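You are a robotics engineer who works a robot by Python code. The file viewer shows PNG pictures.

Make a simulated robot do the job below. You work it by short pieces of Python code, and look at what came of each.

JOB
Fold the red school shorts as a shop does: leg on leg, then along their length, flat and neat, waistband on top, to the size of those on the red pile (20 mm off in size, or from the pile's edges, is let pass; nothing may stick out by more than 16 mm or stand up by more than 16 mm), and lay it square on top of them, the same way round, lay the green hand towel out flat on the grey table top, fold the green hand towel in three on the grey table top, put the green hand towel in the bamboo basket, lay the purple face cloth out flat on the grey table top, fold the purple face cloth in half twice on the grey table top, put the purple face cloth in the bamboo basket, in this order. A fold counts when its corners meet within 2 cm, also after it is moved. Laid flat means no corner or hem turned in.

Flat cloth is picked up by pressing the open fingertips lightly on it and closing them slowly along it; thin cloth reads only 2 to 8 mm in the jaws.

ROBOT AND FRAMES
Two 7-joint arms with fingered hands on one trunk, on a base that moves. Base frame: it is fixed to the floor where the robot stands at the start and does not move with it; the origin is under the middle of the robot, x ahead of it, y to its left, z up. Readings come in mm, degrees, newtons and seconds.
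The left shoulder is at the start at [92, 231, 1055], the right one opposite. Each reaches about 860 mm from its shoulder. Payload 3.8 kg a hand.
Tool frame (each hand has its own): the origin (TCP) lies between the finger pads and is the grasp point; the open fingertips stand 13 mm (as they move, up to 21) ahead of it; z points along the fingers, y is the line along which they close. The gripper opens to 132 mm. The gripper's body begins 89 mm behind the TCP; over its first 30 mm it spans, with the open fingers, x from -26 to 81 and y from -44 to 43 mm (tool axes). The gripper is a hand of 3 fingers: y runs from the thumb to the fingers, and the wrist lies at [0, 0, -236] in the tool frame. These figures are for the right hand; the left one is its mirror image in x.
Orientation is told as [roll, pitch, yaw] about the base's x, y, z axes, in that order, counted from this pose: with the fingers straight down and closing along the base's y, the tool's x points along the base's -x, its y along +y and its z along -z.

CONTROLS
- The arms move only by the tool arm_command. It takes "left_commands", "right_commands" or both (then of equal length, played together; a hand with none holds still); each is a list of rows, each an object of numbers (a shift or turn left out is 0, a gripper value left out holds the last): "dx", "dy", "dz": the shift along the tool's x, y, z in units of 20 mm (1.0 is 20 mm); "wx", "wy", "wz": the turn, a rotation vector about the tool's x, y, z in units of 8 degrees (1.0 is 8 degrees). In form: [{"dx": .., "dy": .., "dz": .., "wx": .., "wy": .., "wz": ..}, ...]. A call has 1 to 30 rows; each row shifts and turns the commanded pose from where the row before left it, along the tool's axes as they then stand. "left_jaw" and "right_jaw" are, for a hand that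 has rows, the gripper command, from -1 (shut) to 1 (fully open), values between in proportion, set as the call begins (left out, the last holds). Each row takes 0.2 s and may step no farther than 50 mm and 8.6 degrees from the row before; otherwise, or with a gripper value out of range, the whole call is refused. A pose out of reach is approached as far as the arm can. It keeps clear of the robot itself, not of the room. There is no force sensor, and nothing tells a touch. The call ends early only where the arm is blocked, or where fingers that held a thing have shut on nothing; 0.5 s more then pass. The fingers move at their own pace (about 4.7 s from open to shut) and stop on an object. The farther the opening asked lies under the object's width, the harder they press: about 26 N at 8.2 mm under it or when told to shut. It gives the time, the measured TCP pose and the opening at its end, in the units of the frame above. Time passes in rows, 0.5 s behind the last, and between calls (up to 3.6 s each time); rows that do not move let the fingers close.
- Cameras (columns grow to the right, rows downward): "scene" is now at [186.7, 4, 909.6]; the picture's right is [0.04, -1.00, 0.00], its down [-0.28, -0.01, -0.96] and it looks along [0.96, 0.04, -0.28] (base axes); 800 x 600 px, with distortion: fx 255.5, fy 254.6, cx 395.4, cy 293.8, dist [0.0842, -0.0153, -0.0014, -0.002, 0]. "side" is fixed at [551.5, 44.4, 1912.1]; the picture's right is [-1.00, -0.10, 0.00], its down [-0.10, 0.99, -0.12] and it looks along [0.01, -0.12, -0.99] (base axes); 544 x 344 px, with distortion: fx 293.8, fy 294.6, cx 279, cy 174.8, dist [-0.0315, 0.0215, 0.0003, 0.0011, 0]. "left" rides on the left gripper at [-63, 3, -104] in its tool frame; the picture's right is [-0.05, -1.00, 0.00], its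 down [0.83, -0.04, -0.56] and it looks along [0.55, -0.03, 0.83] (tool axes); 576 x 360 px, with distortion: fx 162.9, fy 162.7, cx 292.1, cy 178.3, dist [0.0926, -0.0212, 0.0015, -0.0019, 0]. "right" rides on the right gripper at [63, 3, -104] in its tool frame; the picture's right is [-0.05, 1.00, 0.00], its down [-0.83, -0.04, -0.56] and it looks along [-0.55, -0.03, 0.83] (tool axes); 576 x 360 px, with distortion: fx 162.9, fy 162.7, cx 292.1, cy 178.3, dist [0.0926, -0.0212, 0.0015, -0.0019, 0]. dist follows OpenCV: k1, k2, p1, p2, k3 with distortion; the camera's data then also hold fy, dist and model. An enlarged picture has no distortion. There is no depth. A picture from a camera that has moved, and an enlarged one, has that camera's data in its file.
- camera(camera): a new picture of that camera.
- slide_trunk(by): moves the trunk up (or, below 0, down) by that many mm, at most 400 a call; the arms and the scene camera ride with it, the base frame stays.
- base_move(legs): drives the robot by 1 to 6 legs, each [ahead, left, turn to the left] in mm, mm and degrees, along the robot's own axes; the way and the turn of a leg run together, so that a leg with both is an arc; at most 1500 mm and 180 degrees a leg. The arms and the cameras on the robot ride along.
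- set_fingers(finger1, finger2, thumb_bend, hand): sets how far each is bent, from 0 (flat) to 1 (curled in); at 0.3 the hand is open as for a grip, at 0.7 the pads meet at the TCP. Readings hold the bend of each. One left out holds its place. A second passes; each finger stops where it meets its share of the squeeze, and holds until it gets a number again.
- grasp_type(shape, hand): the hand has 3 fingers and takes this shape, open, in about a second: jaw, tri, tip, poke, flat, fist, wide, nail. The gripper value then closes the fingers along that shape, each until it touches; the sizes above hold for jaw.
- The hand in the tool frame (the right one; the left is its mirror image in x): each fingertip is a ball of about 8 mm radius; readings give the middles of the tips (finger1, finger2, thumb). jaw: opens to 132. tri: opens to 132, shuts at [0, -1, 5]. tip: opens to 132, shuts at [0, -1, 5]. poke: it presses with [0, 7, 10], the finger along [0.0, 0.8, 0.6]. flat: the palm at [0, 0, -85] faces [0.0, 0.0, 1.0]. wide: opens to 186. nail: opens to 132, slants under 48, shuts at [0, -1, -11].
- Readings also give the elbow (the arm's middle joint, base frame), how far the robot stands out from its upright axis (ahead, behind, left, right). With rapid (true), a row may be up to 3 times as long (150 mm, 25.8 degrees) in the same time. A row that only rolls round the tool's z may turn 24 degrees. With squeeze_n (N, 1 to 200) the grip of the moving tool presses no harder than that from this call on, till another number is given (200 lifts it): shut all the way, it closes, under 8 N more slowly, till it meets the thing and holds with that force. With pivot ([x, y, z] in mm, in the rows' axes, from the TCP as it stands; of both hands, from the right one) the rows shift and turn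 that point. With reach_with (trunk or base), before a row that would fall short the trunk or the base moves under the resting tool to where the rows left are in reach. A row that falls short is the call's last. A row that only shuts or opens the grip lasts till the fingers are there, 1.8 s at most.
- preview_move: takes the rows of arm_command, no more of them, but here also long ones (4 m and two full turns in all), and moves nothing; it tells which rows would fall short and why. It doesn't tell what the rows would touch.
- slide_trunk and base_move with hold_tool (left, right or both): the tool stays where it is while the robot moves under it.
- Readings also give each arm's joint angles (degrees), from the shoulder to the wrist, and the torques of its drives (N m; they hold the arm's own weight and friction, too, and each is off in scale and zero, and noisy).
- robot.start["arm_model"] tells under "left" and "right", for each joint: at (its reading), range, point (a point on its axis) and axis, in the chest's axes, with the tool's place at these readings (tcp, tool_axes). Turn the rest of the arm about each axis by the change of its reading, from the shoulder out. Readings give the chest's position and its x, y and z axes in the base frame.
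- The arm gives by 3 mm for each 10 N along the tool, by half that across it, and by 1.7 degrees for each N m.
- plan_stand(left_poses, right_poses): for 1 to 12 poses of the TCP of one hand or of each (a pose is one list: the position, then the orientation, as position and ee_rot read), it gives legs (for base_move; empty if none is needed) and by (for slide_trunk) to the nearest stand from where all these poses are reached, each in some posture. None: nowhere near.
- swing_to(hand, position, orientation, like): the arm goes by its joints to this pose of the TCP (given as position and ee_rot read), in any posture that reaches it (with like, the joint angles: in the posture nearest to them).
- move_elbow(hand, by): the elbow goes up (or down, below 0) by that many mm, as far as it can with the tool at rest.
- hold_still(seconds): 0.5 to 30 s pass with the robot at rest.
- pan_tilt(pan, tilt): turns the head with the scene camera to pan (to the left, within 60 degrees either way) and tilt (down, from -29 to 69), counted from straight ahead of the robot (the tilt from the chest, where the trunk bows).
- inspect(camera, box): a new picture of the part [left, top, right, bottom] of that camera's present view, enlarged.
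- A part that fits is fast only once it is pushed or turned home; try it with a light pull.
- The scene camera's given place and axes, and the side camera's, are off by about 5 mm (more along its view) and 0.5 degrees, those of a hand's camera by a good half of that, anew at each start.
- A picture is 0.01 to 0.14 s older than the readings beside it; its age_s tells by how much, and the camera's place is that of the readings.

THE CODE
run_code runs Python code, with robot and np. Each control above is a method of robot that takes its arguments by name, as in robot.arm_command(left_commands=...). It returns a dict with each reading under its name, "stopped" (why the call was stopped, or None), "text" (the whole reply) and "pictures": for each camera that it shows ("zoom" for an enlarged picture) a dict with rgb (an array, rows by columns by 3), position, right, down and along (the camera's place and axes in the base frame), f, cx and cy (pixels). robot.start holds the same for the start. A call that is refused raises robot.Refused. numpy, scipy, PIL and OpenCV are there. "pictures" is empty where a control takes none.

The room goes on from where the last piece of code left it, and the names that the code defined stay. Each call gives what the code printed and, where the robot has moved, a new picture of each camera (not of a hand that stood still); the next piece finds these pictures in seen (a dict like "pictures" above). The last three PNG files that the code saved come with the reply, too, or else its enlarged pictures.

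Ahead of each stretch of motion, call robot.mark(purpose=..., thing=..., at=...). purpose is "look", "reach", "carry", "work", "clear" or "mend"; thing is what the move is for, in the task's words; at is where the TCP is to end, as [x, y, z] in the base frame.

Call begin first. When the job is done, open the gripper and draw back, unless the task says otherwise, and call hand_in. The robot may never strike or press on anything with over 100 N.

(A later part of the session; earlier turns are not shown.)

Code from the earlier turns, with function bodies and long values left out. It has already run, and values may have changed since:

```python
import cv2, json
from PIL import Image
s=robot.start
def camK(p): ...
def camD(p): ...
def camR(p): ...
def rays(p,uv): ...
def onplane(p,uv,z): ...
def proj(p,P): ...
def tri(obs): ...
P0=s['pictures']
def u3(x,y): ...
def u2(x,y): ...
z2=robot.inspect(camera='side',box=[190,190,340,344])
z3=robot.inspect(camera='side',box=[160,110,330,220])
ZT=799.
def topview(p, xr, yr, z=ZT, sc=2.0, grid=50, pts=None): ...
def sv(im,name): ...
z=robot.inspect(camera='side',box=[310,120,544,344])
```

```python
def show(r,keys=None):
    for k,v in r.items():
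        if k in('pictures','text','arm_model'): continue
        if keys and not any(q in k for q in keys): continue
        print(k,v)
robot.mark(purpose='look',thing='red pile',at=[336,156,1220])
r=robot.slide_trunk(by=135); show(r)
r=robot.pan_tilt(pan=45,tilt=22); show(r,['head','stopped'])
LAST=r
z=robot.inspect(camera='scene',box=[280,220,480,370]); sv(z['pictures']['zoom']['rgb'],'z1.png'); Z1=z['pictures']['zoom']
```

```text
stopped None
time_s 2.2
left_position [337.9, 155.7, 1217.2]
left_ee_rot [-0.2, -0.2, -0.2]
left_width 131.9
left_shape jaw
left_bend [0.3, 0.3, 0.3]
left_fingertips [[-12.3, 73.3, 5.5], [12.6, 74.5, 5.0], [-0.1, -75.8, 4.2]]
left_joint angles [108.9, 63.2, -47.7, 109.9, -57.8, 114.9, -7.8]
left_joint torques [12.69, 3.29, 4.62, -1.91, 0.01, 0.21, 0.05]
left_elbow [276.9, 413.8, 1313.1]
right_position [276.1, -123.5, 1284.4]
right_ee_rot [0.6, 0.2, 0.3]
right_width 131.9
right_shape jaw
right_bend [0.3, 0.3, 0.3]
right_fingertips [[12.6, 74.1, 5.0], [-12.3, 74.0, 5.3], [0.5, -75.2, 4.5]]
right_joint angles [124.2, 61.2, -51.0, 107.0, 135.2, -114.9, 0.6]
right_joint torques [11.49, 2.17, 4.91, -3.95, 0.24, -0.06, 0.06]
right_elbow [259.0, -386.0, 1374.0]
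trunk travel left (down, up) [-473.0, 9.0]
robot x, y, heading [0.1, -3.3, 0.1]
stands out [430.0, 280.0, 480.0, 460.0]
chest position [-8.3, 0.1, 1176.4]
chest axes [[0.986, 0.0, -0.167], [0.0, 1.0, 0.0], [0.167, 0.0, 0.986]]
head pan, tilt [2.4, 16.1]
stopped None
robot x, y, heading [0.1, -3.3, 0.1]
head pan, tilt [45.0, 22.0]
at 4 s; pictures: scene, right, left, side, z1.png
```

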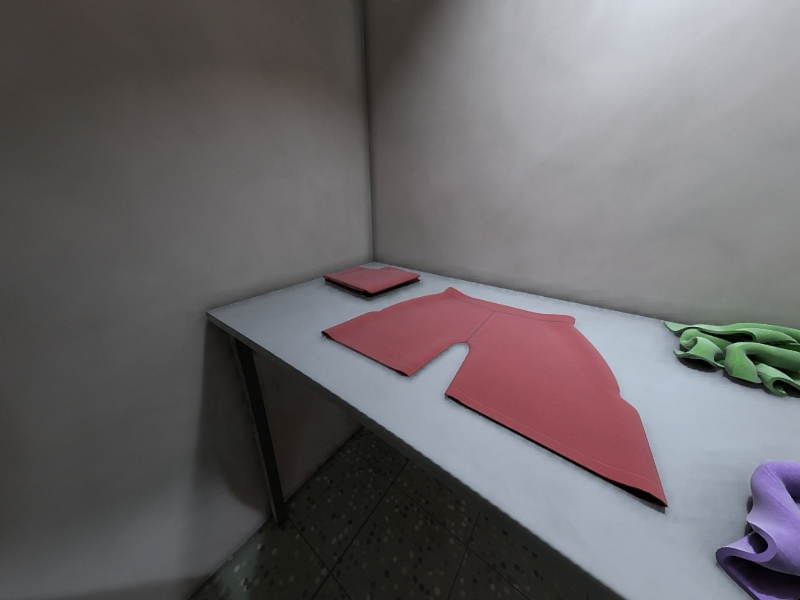

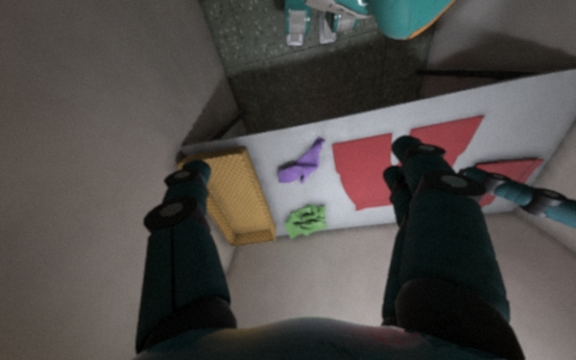

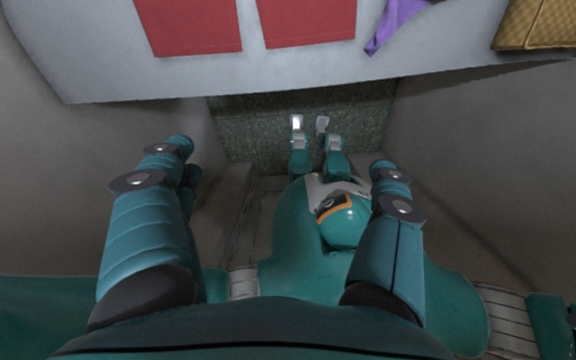

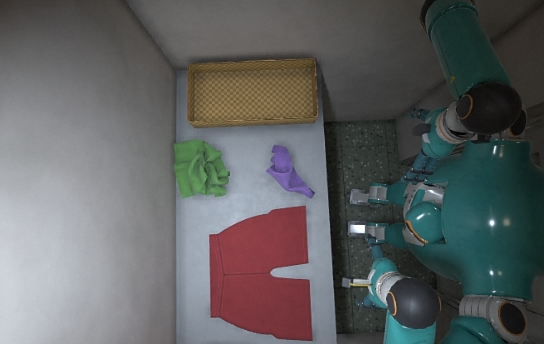

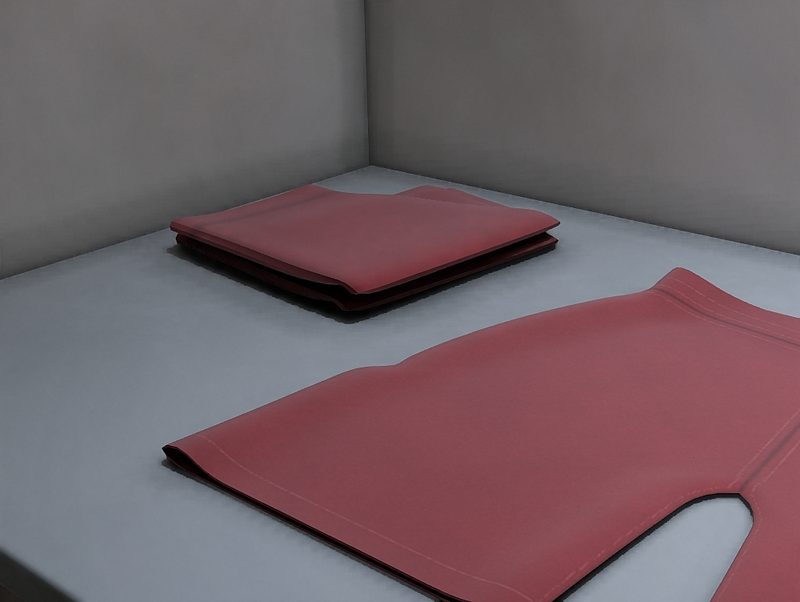

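```python
S1={k:v for k,v in seen.items()}
print({k:v for k,v in S1['scene'].items() if k!='rgb'})
z=robot.inspect(camera='scene',box=[315,240,430,320]); Z2=z['pictures']['zoom']; print(z['text'])
im=Z2['rgb'].astype(float); im=np.clip((im/255)**0.7*290,0,255).astype(np.uint8)
Image.fromarray(im).resize((1600,1204),Image.LANCZOS).save('z1.png')
t=topview(Z2,(480,900),(480,900),z=825,sc=2.5); sv(np.clip((t/255)**0.8*290,0,255).astype(np.uint8),'t1.png')
sv(topview(S1['scene'],(200,1050),(-100,950),z=797,sc=1.2),'t2.png')
```

```text
{'position': array([ 176.1,   67.9, 1067.3]), 'right': array([ 0.7, -0.7,  0. ]), 'down': array([-0.3, -0.3, -0.9]), 'along': array([ 0.7,  0.7, -0.4]), 'f': 255.5, 'cx': 395.4, 'cy': 293.8, 'fy': 254.6, 'dist': array([ 0.1, -0. , -0. , -0. ,  0. ]), 'model': 'radial', 'age_s': 0.041}
7.01 times; it has an f, cx and cy of its own
at 4 s; pictures: z1.png, t1.png, t2.png
```

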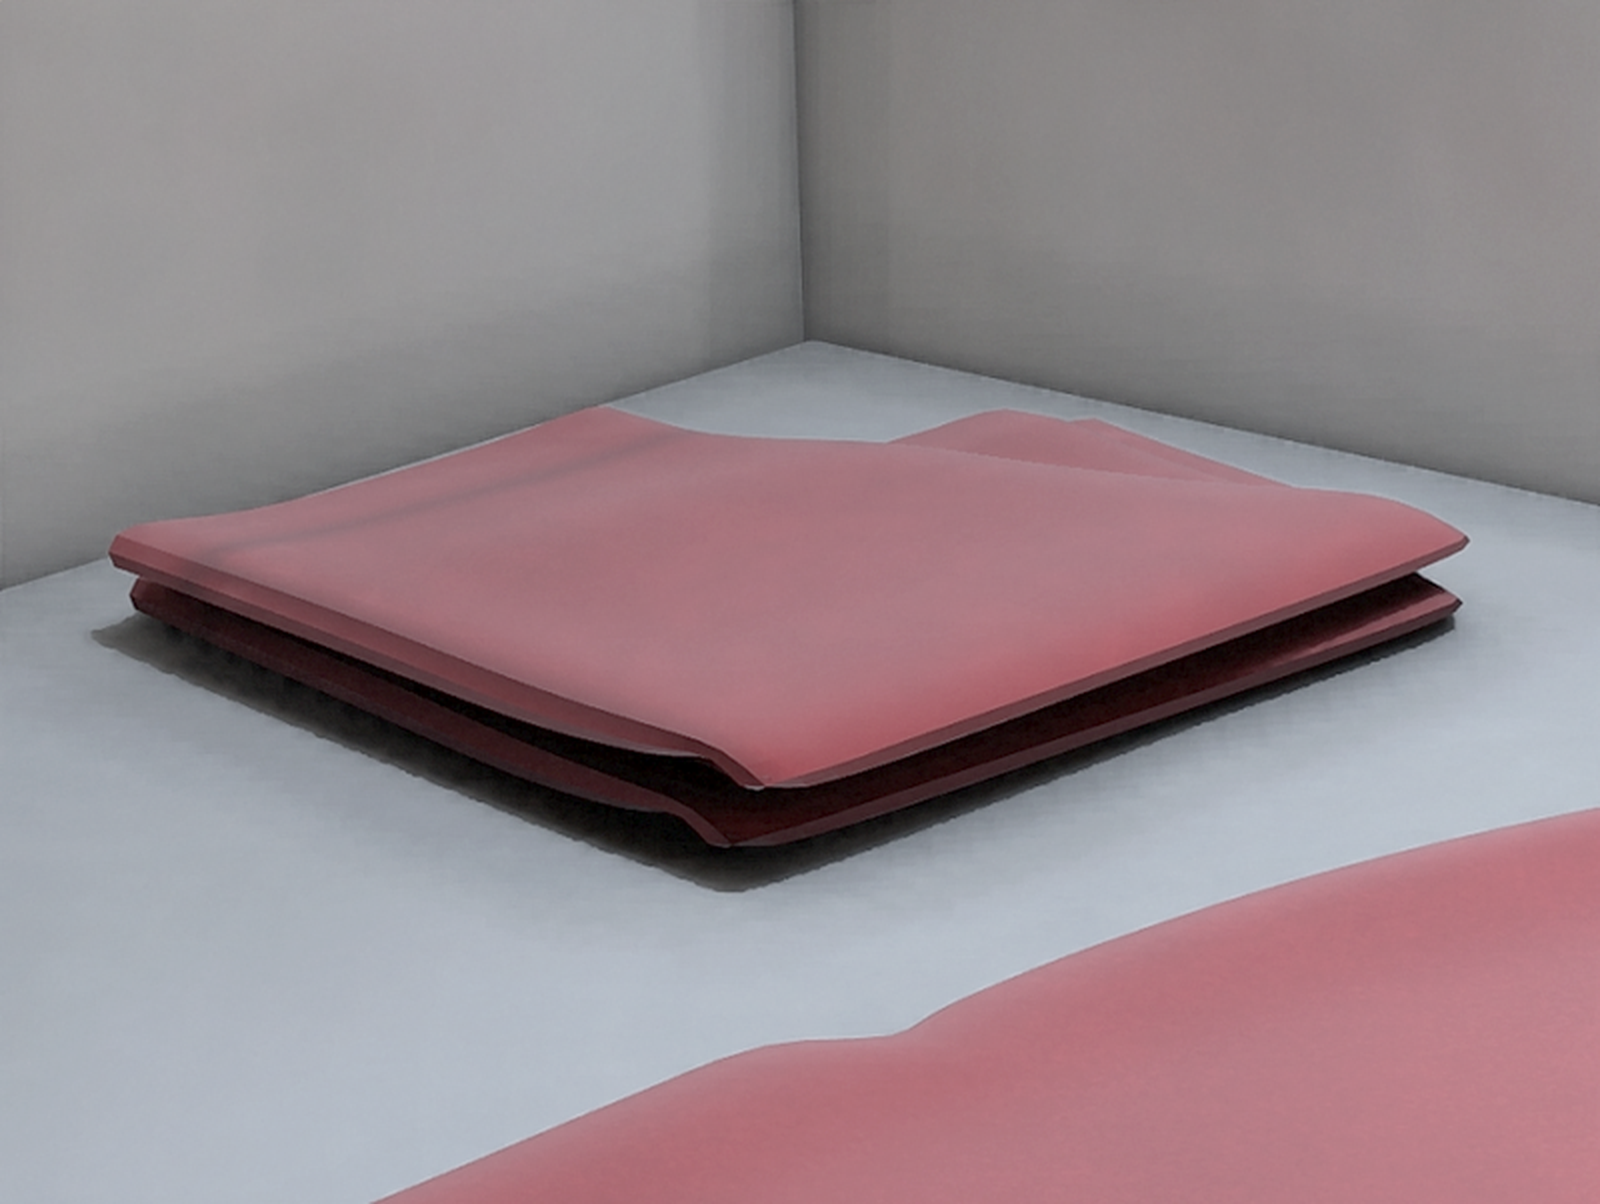

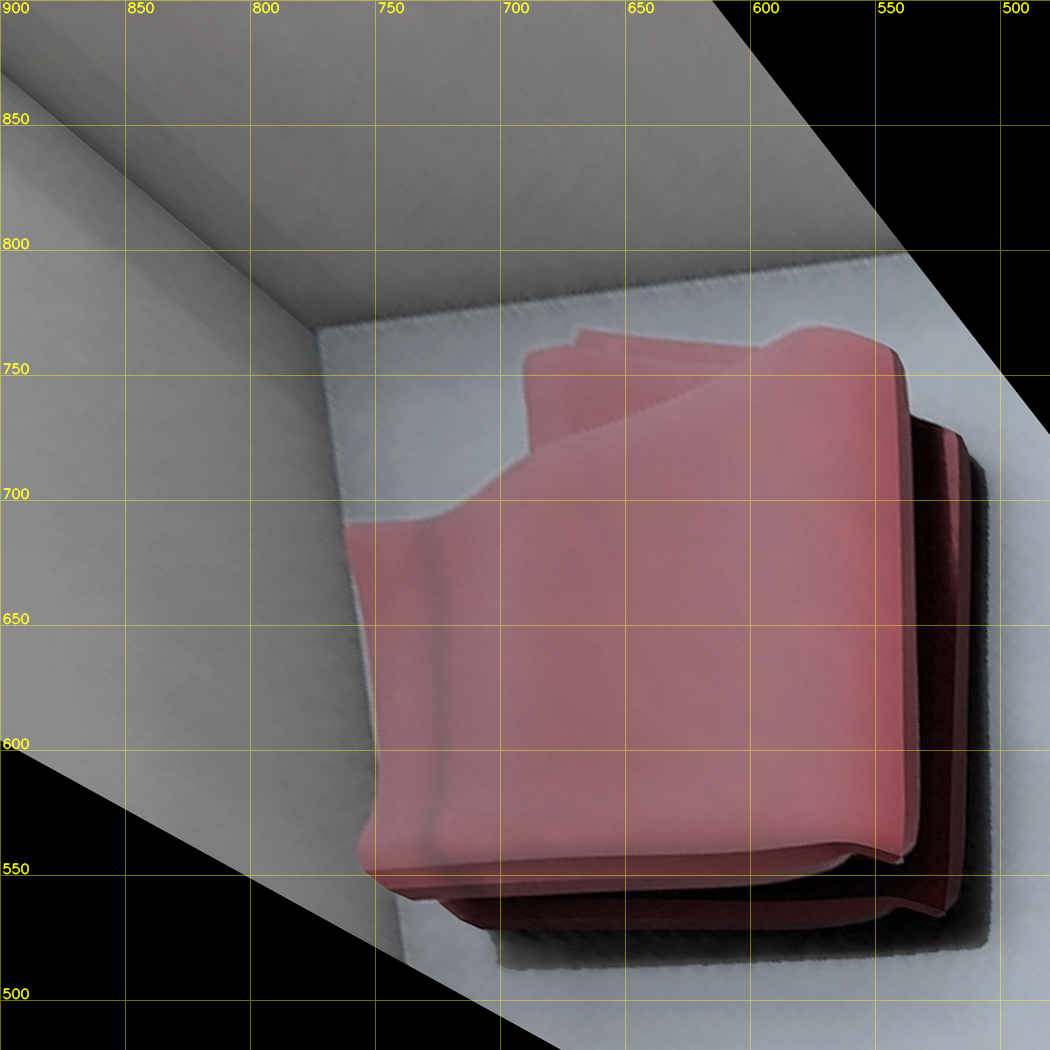

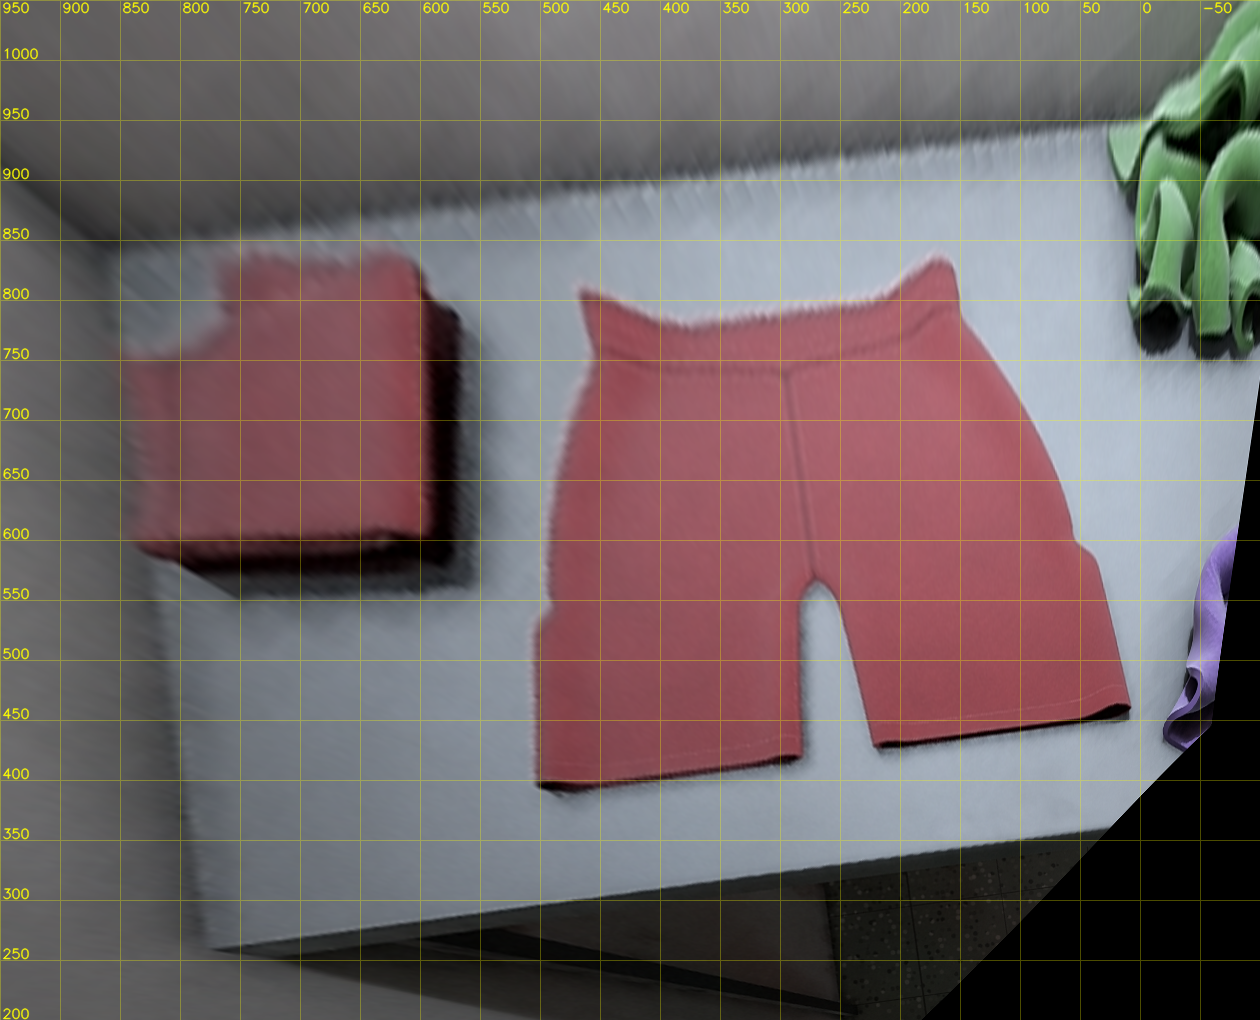

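```python
from scipy.spatial.transform import Rotation as Rot
TH=np.radians(8.0)
U=np.array([np.cos(TH),np.sin(TH),0]);V=np.array([-np.sin(TH),np.cos(TH),0]);EZ=np.array([0,0,1.])
RT=np.array([U,V,EZ]).T
def T2B(p): return np.array(p,float)@RT.T
def B2T(p): return np.array(p,float)@RT
print('floor corners',B2T(onplane(P0['side'],[u3(1188,357),u3(975,366)],0)))
print('floor corners left cam',B2T(onplane(P0['left'],[u3(668,510),u3(1168,478),u3(770,552),u3(598,316),u3(1230,256)],0)))
print('table edge',B2T(onplane(P0['side'],[u3(972,366),u3(1008,1000),u3(528,210),u3(528,1000)],798)))
# pile triangulation
Za={'position':P0['scene']['position'],'right':P0['scene']['right'],'down':P0['scene']['down'],'along':P0['scene']['along'],'f':1209.3,'cx':1680.0,'cy':407.2}
for a,b in [((635,242),(1468,540)),((640,272),(1462,604)),((128,335),(765,788)),((100,378),(725,846))]:
    print(tri([(Za,a),(Z2,u2(*b))]))
# robot body points
print('knees',tri([(P0['side'],u3(1085,697)),(P0['left'],u3(900,398))]), tri([(P0['side'],u3(1045,683)),(P0['left'],u3(890,358))]))
z=robot.inspect(camera='left',box=[220,90,440,300]); sv(z['pictures']['zoom']['rgb'],'z1.png')
z=robot.inspect(camera='side',box=[330,150,480,270]); sv(z['pictures']['zoom']['rgb'],'z2.png')
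z=robot.inspect(camera='right',box=[440,130,576,230]); sv(z['pictures']['zoom']['rgb'],'z3.png')
```

```text
floor corners [[-259.7 -618.5    0. ]
 [ 221.1 -616.4    0. ]]
floor corners left cam [[-225.   736.4    0. ]
 [-248.9 -613.3    0. ]
 [-391.2  489.4    0. ]
 [ 263.5  721.5    0. ]
 [ 254.4 -609.3    0. ]]
table edge [[ 363.2 -373.   798. ]
 [ 366.5  410.   798. ]
 [ 945.4 -614.3  798. ]
 [ 944.2  387.4  798. ]]
(array([766.5, 548.6, 821.6]), [0.5, 0.5])
(array([765.9, 549.1, 806.6]), [0.5, 0.5])
(array([568.2, 551.6, 818.3]), [0.7, 0.7])
(array([565.2, 561.8, 804.1]), [0.1, 0.1])
knees (array([117.2, 106.1, 331.9]), [10.9, 10.9]) (array([  72.8,  106. , -147.1]), [7.0, 7.0])
at 4 s; pictures: z1.png, z2.png, z3.png
```

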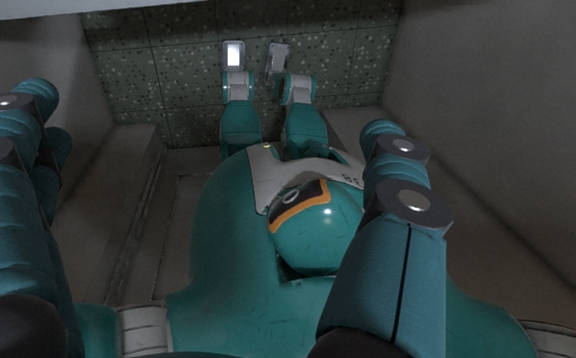

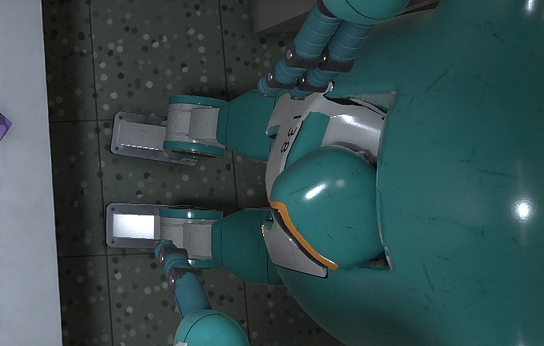

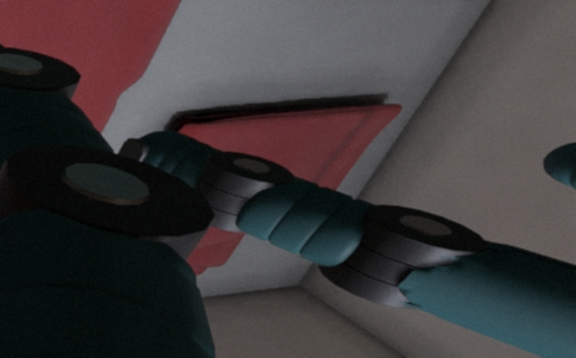

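```python
zl=robot.inspect(camera='left',box=[265,100,375,200])['pictures']['zoom']
zs=robot.inspect(camera='side',box=[340,170,440,260])['pictures']['zoom']
zr=robot.inspect(camera='right',box=[270,0,470,70])['pictures']['zoom']
for n,q in (('z1',zl),('z2',zs),('z3',zr)):
    Image.fromarray(q['rgb']).resize((q['rgb'].shape[1]*2,q['rgb'].shape[0]*2),Image.LANCZOS).save(n+'.png')
```

```text
at 4 s; pictures: z1.png, z2.png, z3.png
```

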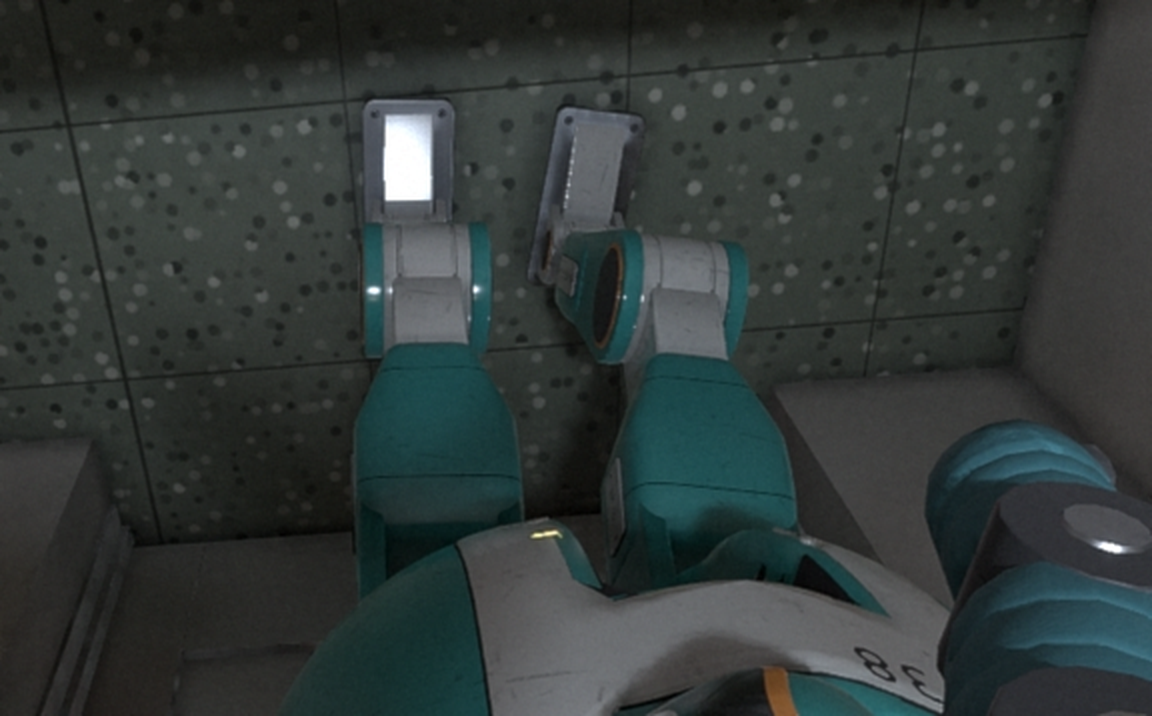

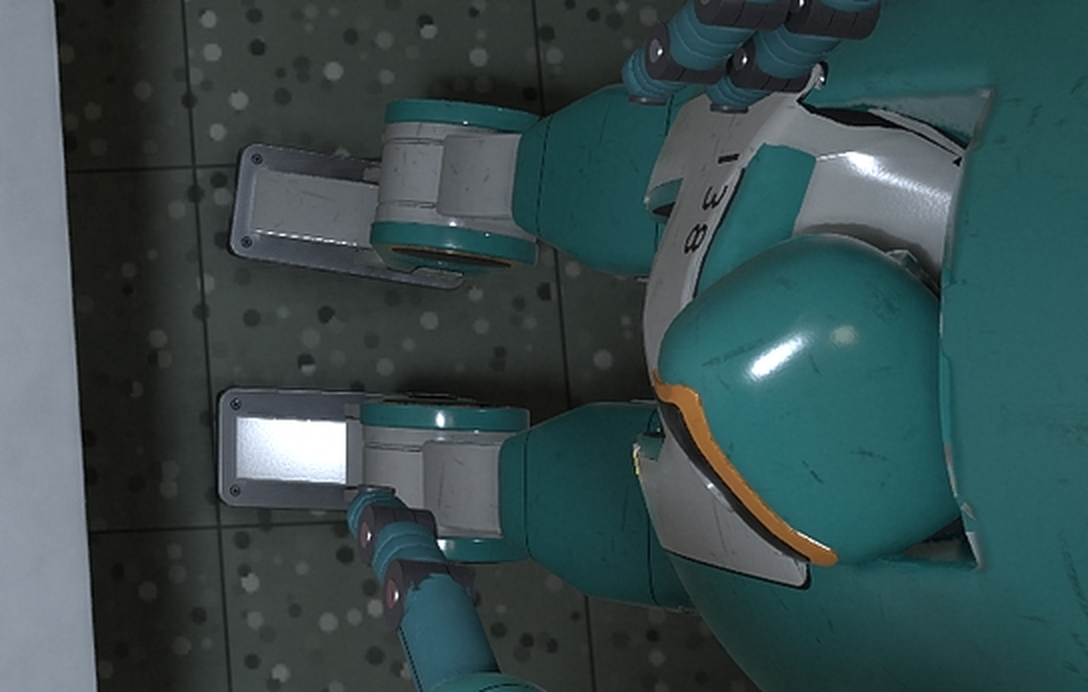

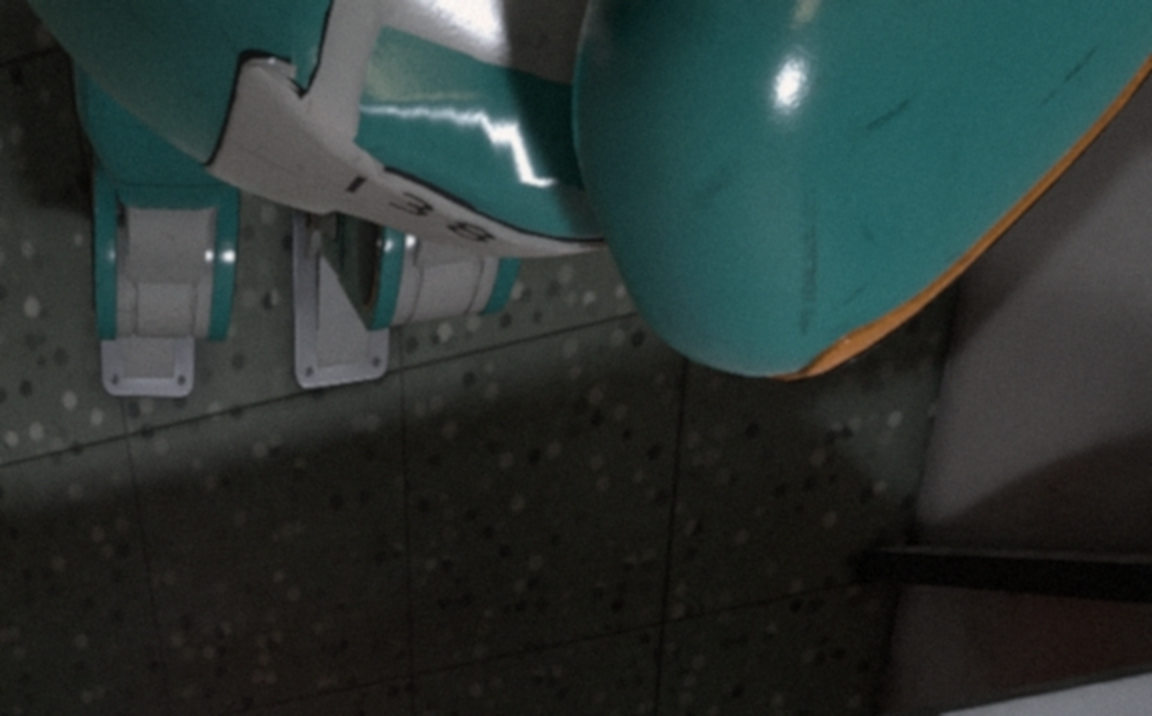

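```python
print('LED',tri([(zl,u2(545,535)),(zs,u2(637,460))]))
print('8',tri([(zl,u2(872,662)),(zs,u2(696,238)),(zr,u2(468,232))]))
print('thigh seam L',tri([(zl,u2(362,478)),(zs,u2(650,590))]))
print('knee',tri([(zl,u2(394,283)),(zs,u2(428,531))]))
print('foot',tri([(zl,u2(374,114)),(zs,u2(236,491))]))
AM=s['arm_model']
def fk_chest(side,q,full=False):
    m=AM[side]; R=np.eye(3); t=np.zeros(3); pts=[];axs=[]
    for i in range(7):
        a=np.array(m['axis'][i]);a=a/np.linalg.norm(a);p=np.array(m['point'][i])
        pts.append(R@p+t);axs.append(R@a)
        Ri=Rot.from_rotvec(a*np.radians(q[i]-m['at'][i])).as_matrix()
        t=R@(p-Ri@p)+t; R=R@Ri
    tcp=R@np.array(m['tcp'])+t; Rt=R@np.array(m['tool_axes']).T
    return (tcp,Rt,np.array(pts),np.array(axs)) if full else (tcp,Rt)
R0=np.array([[-1,0,0],[0,1,0],[0,0,-1.]])
def rpy2R(e): return Rot.from_euler('xyz',e,degrees=True).as_matrix()@R0
def R2rpy(R): return Rot.from_matrix(R@R0.T).as_euler('xyz',degrees=True)
r=robot.preview_move(left_commands=[{'dz':0.1}]); print(r['text']); print(r.keys())
print(LAST.keys())
rr=dict(q={'left':[108.9, 63.2, -47.7, 109.9, -57.8, 114.9, -7.8],'right':[124.2, 61.2, -51.0, 107.0, 135.2, -114.9, 0.6]})
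Cc=np.array([-8.3,0.1,1176.4]);Rc=np.array([[0.986, 0.0, -0.167], [0.0, 1.0, 0.0], [0.167, 0.0, 0.986]]).T
for sd in ('left','right'):
    t,Rt,pts,axs=fk_chest(sd,rr['q'][sd],True)
    print(Cc+Rc@t,R2rpy(Rc@Rt)); print(pts@Rc.T+Cc)
```

```text
LED (array([109.9,  66.8, 856.4]), [0.5, 0.5])
8 (array([ 152. ,  -23.3, 1004. ]), [2.8, 3.3, 4.3])
thigh seam L (array([-19.8, 147.8, 575.6]), [1.2, 1.2])
knee (array([ 77. , 131.5, 454.7]), [5.2, 5.2])
foot (array([106.8, 143.8,  56.5]), [9.3, 9.3])
every row is in reach
left fingertips at the last pose, as now bent (base frame): [[348.0, 230.0, 1212.0], [324.0, 230.0, 1212.0], [336.0, 81.0, 1214.0]]
dict_keys(['stopped', 'text', 'every row is in reach', 'left fingertips at the last pose, as now bent (base frame)', 'pictures'])
dict_keys(['stopped', 'text', 'time_s', 'left_position', 'left_ee_rot', 'left_width', 'left_shape', 'left_bend', 'left_fingertips', 'left_joint angles', 'left_joint torques', 'left_elbow', 'right_position', 'right_ee_rot', 'right_width', 'right_shape', 'right_bend', 'right_fingertips', 'right_joint angles', 'right_joint torques', 'right_elbow', 'trunk travel left (down, up)', 'robot x, y, heading', 'stands out', 'chest position', 'chest axes', 'head pan, tilt', 'pictures'])
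[ 337.8  155.5 1217. ] [-0.2 -0.2 -0.2]
[[  11.4  174.  1173.1]
 [  34.8  235.1 1195.3]
 [ 104.3  295.  1225.4]
 [ 278.   413.6 1312.5]
 [ 313.1  338.  1367.4]
 [ 336.9  156.4 1453.4]
 [ 337.1  156.2 1398.3]]
[ 275.9 -123.6 1284.5] [0.6 0.3 0.4]
[[  11.4 -173.8 1173.1]
 [  33.1 -233.4 1200.3]
 [  99.5 -286.1 1247.1]
 [ 259.9 -385.9 1374. ]
 [ 279.7 -308.6 1433.7]
 [ 277.  -125.9 1520.8]
 [ 276.6 -125.4 1465.8]]
at 4 s; pictures: scene, side
```

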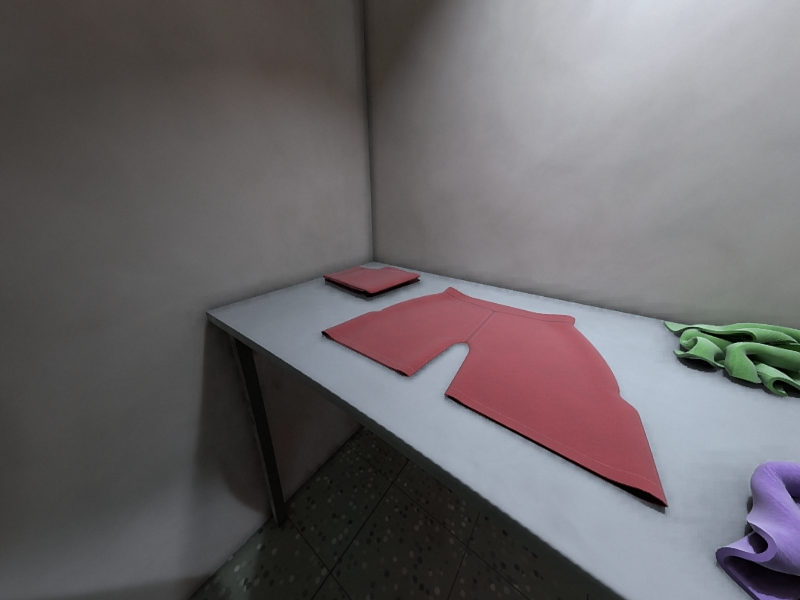

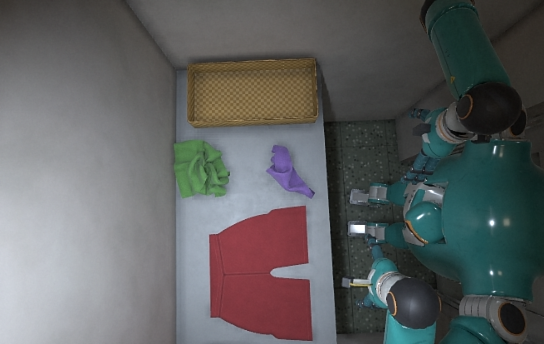

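```python
from scipy.optimize import least_squares
from scipy.spatial.transform import Slerp
def Rz(a): return Rot.from_euler('z',a,degrees=True).as_matrix()
def tool(yaw=0,lu=0,lv=0):
    """orientation in base frame; yaw in table frame; the wrist leans toward +u by lu and +v by lv degrees"""
    w=np.array([-lv,lu,0.])
    return RT@Rot.from_rotvec(np.radians(w)).as_matrix()@Rz(yaw)@R0
def chest_at(u,v,h,low=0.):
    # low: 0 = present trunk height, 1 = start height
    c=np.array([-8.3+57*low,3.3,1176.4-139*low]);b=9.6+20.4*low
    Rb=RT@Rz(h)
    return T2B([u,v,0])+Rb@c, Rb@Rot.from_euler('y',b,degrees=True).as_matrix()
def ik(side,p,R,chest,q0=None,edir=None,w=0.02):
    C,Rc=chest; pc=Rc.T@(np.array(p)-C); Rt=Rc.T@R
    lo,hi=np.array(AM[side]['range']).T
    sg=1 if side=='left' else -1
    if edir is None: edir=np.array([0,sg*1.,0.7])
    edir=edir/np.linalg.norm(edir)
    def f(q):
        t,Rq,pts,_=fk_chest(side,q,True)
        return np.r_[t-pc,200*Rot.from_matrix(Rq.T@Rt).as_rotvec(),w*(pts[3]-(pts[1]+pts[5])/2-300*edir)]
    q0=np.clip(np.array(q0 if q0 is not None else rr['q'][side],float),lo+1,hi-1)
    o=least_squares(f,q0,bounds=(lo,hi))
    t,Rq,pts,_=fk_chest(side,o.x,True)
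    return o.x,np.linalg.norm(o.fun[:6]),B2T(pts@Rc.T+C)
def segd(a,b,c,d):
    t=np.linspace(0,1,15)[:,None]
    A=a+(b-a)*t;B=c+(d-c)*t
    return np.min(np.linalg.norm(A[:,None]-B[None],axis=2))
def test(stand,L,Rr):
    ch=chest_at(*stand); out={}
    for sd,(p,R) in (('left',L),('right',Rr)):
        q,e,pts=ik(sd,T2B(p),R,ch); out[sd]=[pts[1],pts[3],pts[5],np.array(p,float)]
        head=B2T(T2B([stand[0],stand[1],0])+RT@Rz(stand[2])@np.array([105,0,1080.]))
        print(' ',sd,'err %.1f'%e,q.round(0),'elbow',pts[3].round(0),'wrist',pts[5].round(0),'headdist %.0f'%min(segd(pts[3],pts[5],head,head),segd(pts[5],np.array(p),head,head)))
    print('  armdist %.0f'%min(segd(out['left'][i],out['left'][i+1],out['right'][j],out['right'][j+1]) for i in range(3) for j in range(3)))
for st in [(170,50,0),(180,130,0),(190,130,5)]:
    print(st,'start');test(st,([485,-35,812],tool(0,10,0)),([795,50,815],tool(0,-20,0)))
for st in [(180,130,0),(190,130,5),(200,160,15),(200,150,20)]:
    print(st,'end');test(st,([485,405,820],tool(0,0,20)),([795,322,825],tool(0,-30,0)))
```

```text
(170, 50, 0) start
  left err 0.0 [ 107.   13. -107.   90.  -71.   56.   -2.] elbow [ 520.  215. 1209.] wrist [ 526.  -35. 1045.] headdist 250
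  right err 0.1 [  99.   17. -107.   53.   91.  -51.  -27.] elbow [ 525. -143. 1166.] wrist [ 714.   50. 1037.] headdist 328
  armdist 106
(180, 130, 0) start
  left err 0.0 [ 110.   -1. -107.   74.  -62.   57.   -5.] elbow [ 502.  220. 1200.] wrist [ 526.  -35. 1045.] headdist 235
  right err 0.1 [  98.   31. -108.   69.   85.  -48.  -24.] elbow [ 537. -140. 1186.] wrist [ 714.   50. 1037.] headdist 377
  armdist 118
(190, 130, 5) start
  left err 0.0 [ 112.   -6. -107.   71.  -60.   58.   -8.] elbow [ 489.  218. 1200.] wrist [ 526.  -35. 1045.] headdist 218
  right err 0.0 [  98.   39. -109.   79.   79.  -48.  -15.] elbow [ 564. -153. 1197.] wrist [ 714.   50. 1037.] headdist 395
  armdist 135
(180, 130, 0) end
  left err 0.0 [ 105.   85. -136.  127.  -84.   25.  -46.] elbow [ 370.  642. 1270.] wrist [ 485.  486. 1042.] headdist 401
  right err 18.3 [ 95. -19. -93.  11.  73. -52. -30.] elbow [ 447.  107. 1106.] wrist [ 660.  301. 1028.] headdist 166
  armdist 243
(190, 130, 5) end
  left err 0.0 [ 101.   81. -129.  125.  -83.   29.  -47.] elbow [ 359.  648. 1260.] wrist [ 485.  486. 1042.] headdist 389
  right err 1.4 [  97.  -14. -106.   16.   87.  -55.  -25.] elbow [ 479.  111. 1113.] wrist [ 676.  320. 1030.] headdist 189
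  armdist 243
(200, 160, 15) end
  left err 0.0 [  98.   67. -117.  121.  -84.   34.  -43.] elbow [ 349.  668. 1237.] wrist [ 485.  486. 1042.] headdist 346
  right err 0.1 [ 100.   16. -107.   62.   72.  -58.    6.] elbow [ 590.   73. 1172.] wrist [ 677.  322. 1030.] headdist 319
  armdist 243
(200, 150, 20) end
  left err 0.0 [  98.   62. -115.  116.  -78.   36.  -50.] elbow [ 328.  655. 1232.] wrist [ 485.  486. 1042.] headdist 349
  right err 0.1 [  99.   21. -107.   67.   70.  -59.   10.] elbow [ 610.   70. 1177.] wrist [ 677.  322. 1030.] headdist 338
  armdist 243
at 4 s; pictures: none, as the robot has not moved
```

```python
for st in [(175,110,12),(175,90,16),(160,120,15)]:
    print(st,'start');test(st,([485,-35,812],tool(0,5,0)),([795,50,815],tool(0,-15,0)))
    print(st,'mid');test(st,([485,190,1020],tool(0,5,0)),([795,190,935],tool(0,-25,0)))
    print(st,'end');test(st,([485,405,820],tool(0,0,15)),([795,322,825],tool(0,-30,5)))
zs=robot.inspect(camera='side',box=[200,195,325,345-1])['pictures']['zoom']
def topT(p,ur,vr,z=ZT,sc=2.0,grid=50,pts=None,gam=1.0):
    q=dict(p);q['position']=B2T(p['position']);
    for k in('right','down','along'): q[k]=B2T(p[k])
    im=topview(q,ur,vr,z,sc,grid,pts)
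    if gam!=1: im=(255*(im/255)**gam).astype(np.uint8)
    return im
za=robot.inspect(camera='side',box=[200,195,330,277])['pictures']['zoom']
zb=robot.inspect(camera='side',box=[200,262,330,344])['pictures']['zoom']
a=topT(za,(400,860),(-100,480),z=804,sc=2.5);b=topT(zb,(400,860),(-100,480),z=804,sc=2.5)
b[:,int((480-190)*2.5):]=a[:,int((480-190)*2.5):]
sv(b,'t1.png')
sv(topT(seen['scene'],(400,860),(-100,480),z=804,sc=2.5),'t2.png')
```

```text
(175, 110, 12) start
  left err 0.0 [ 115.  -10. -107.   71.  -64.   57.   -9.] elbow [ 453.  213. 1206.] wrist [ 506.  -35. 1048.] headdist 206
  right err 0.1 [  97.   44. -110.   76.   88.  -50.  -21.] elbow [ 579. -151. 1201.] wrist [ 734.   50. 1043.] headdist 419
  armdist 167
(175, 110, 12) mid
  left err 0.0 [ 134.   41. -105.  114.  -54.   62.  -19.] elbow [ 406.  439. 1389.] wrist [ 506.  190. 1256.] headdist 220
  right err 0.1 [ 111.   31. -107.   73.   88.  -59.   -8.] elbow [ 570.  -57. 1261.] wrist [ 695.  190. 1149.] headdist 379
  armdist 174
(175, 110, 12) end
  left err 0.0 [ 100.   72. -120.  117.  -81.   37.  -49.] elbow [ 327.  622. 1249.] wrist [ 485.  466. 1048.] headdist 391
  right err 10.4 [ 94. -12. -94.  12.  72. -60. -25.] elbow [ 473.  117. 1107.] wrist [ 668.  329. 1029.] headdist 197
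  armdist 222
(175, 90, 16) start
  left err 0.0 [ 115.  -10. -107.   73.  -65.   56.  -11.] elbow [ 444.  209. 1208.] wrist [ 506.  -35. 1048.] headdist 203
  right err 0.0 [  97.   47. -110.   80.   87.  -50.  -16.] elbow [ 594. -159. 1205.] wrist [ 734.   50. 1043.] headdist 426
  armdist 176
(175, 90, 16) mid
  left err 0.0 [ 133.   40. -105.  113.  -54.   63.  -24.] elbow [ 385.  430. 1387.] wrist [ 506.  190. 1256.] headdist 225
  right err 0.1 [ 111.   33. -108.   75.   87.  -60.   -5.] elbow [ 583.  -63. 1263.] wrist [ 695.  190. 1149.] headdist 386
  armdist 179
(175, 90, 16) end
  left err 0.0 [  99.   69. -118.  112.  -76.   39.  -57.] elbow [ 306.  604. 1245.] wrist [ 485.  466. 1048.] headdist 402
  right err 10.4 [ 93. -10. -94.  12.  72. -61. -23.] elbow [ 480.  110. 1107.] wrist [ 669.  329. 1029.] headdist 206
  armdist 223
(160, 120, 15) start
  left err 0.0 [ 115.  -15. -107.   62.  -60.   59.  -16.] elbow [ 419.  210. 1196.] wrist [ 506.  -35. 1048.] headdist 196
  right err 0.1 [  96.   48. -110.   77.   89.  -49.  -23.] elbow [ 574. -145. 1204.] wrist [ 734.   50. 1043.] headdist 436
  armdist 164
(160, 120, 15) mid
  left err 0.0 [ 133.   35. -105.  108.  -53.   63.  -23.] elbow [ 387.  433. 1383.] wrist [ 506.  190. 1256.] headdist 232
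  right err 0.1 [ 110.   36. -108.   75.   87.  -58.   -9.] elbow [ 568.  -56. 1263.] wrist [ 695.  190. 1149.] headdist 397
  armdist 173
(160, 120, 15) end
  left err 0.0 [  99.   65. -116.  112.  -78.   39.  -51.] elbow [ 317.  622. 1240.] wrist [ 485.  466. 1048.] headdist 387
  right err 4.9 [ 93.  -7. -98.  13.  77. -60. -25.] elbow [ 475.  126. 1108.] wrist [ 673.  336. 1029.] headdist 217
  armdist 221
at 4 s; pictures: t1.png, t2.png
```

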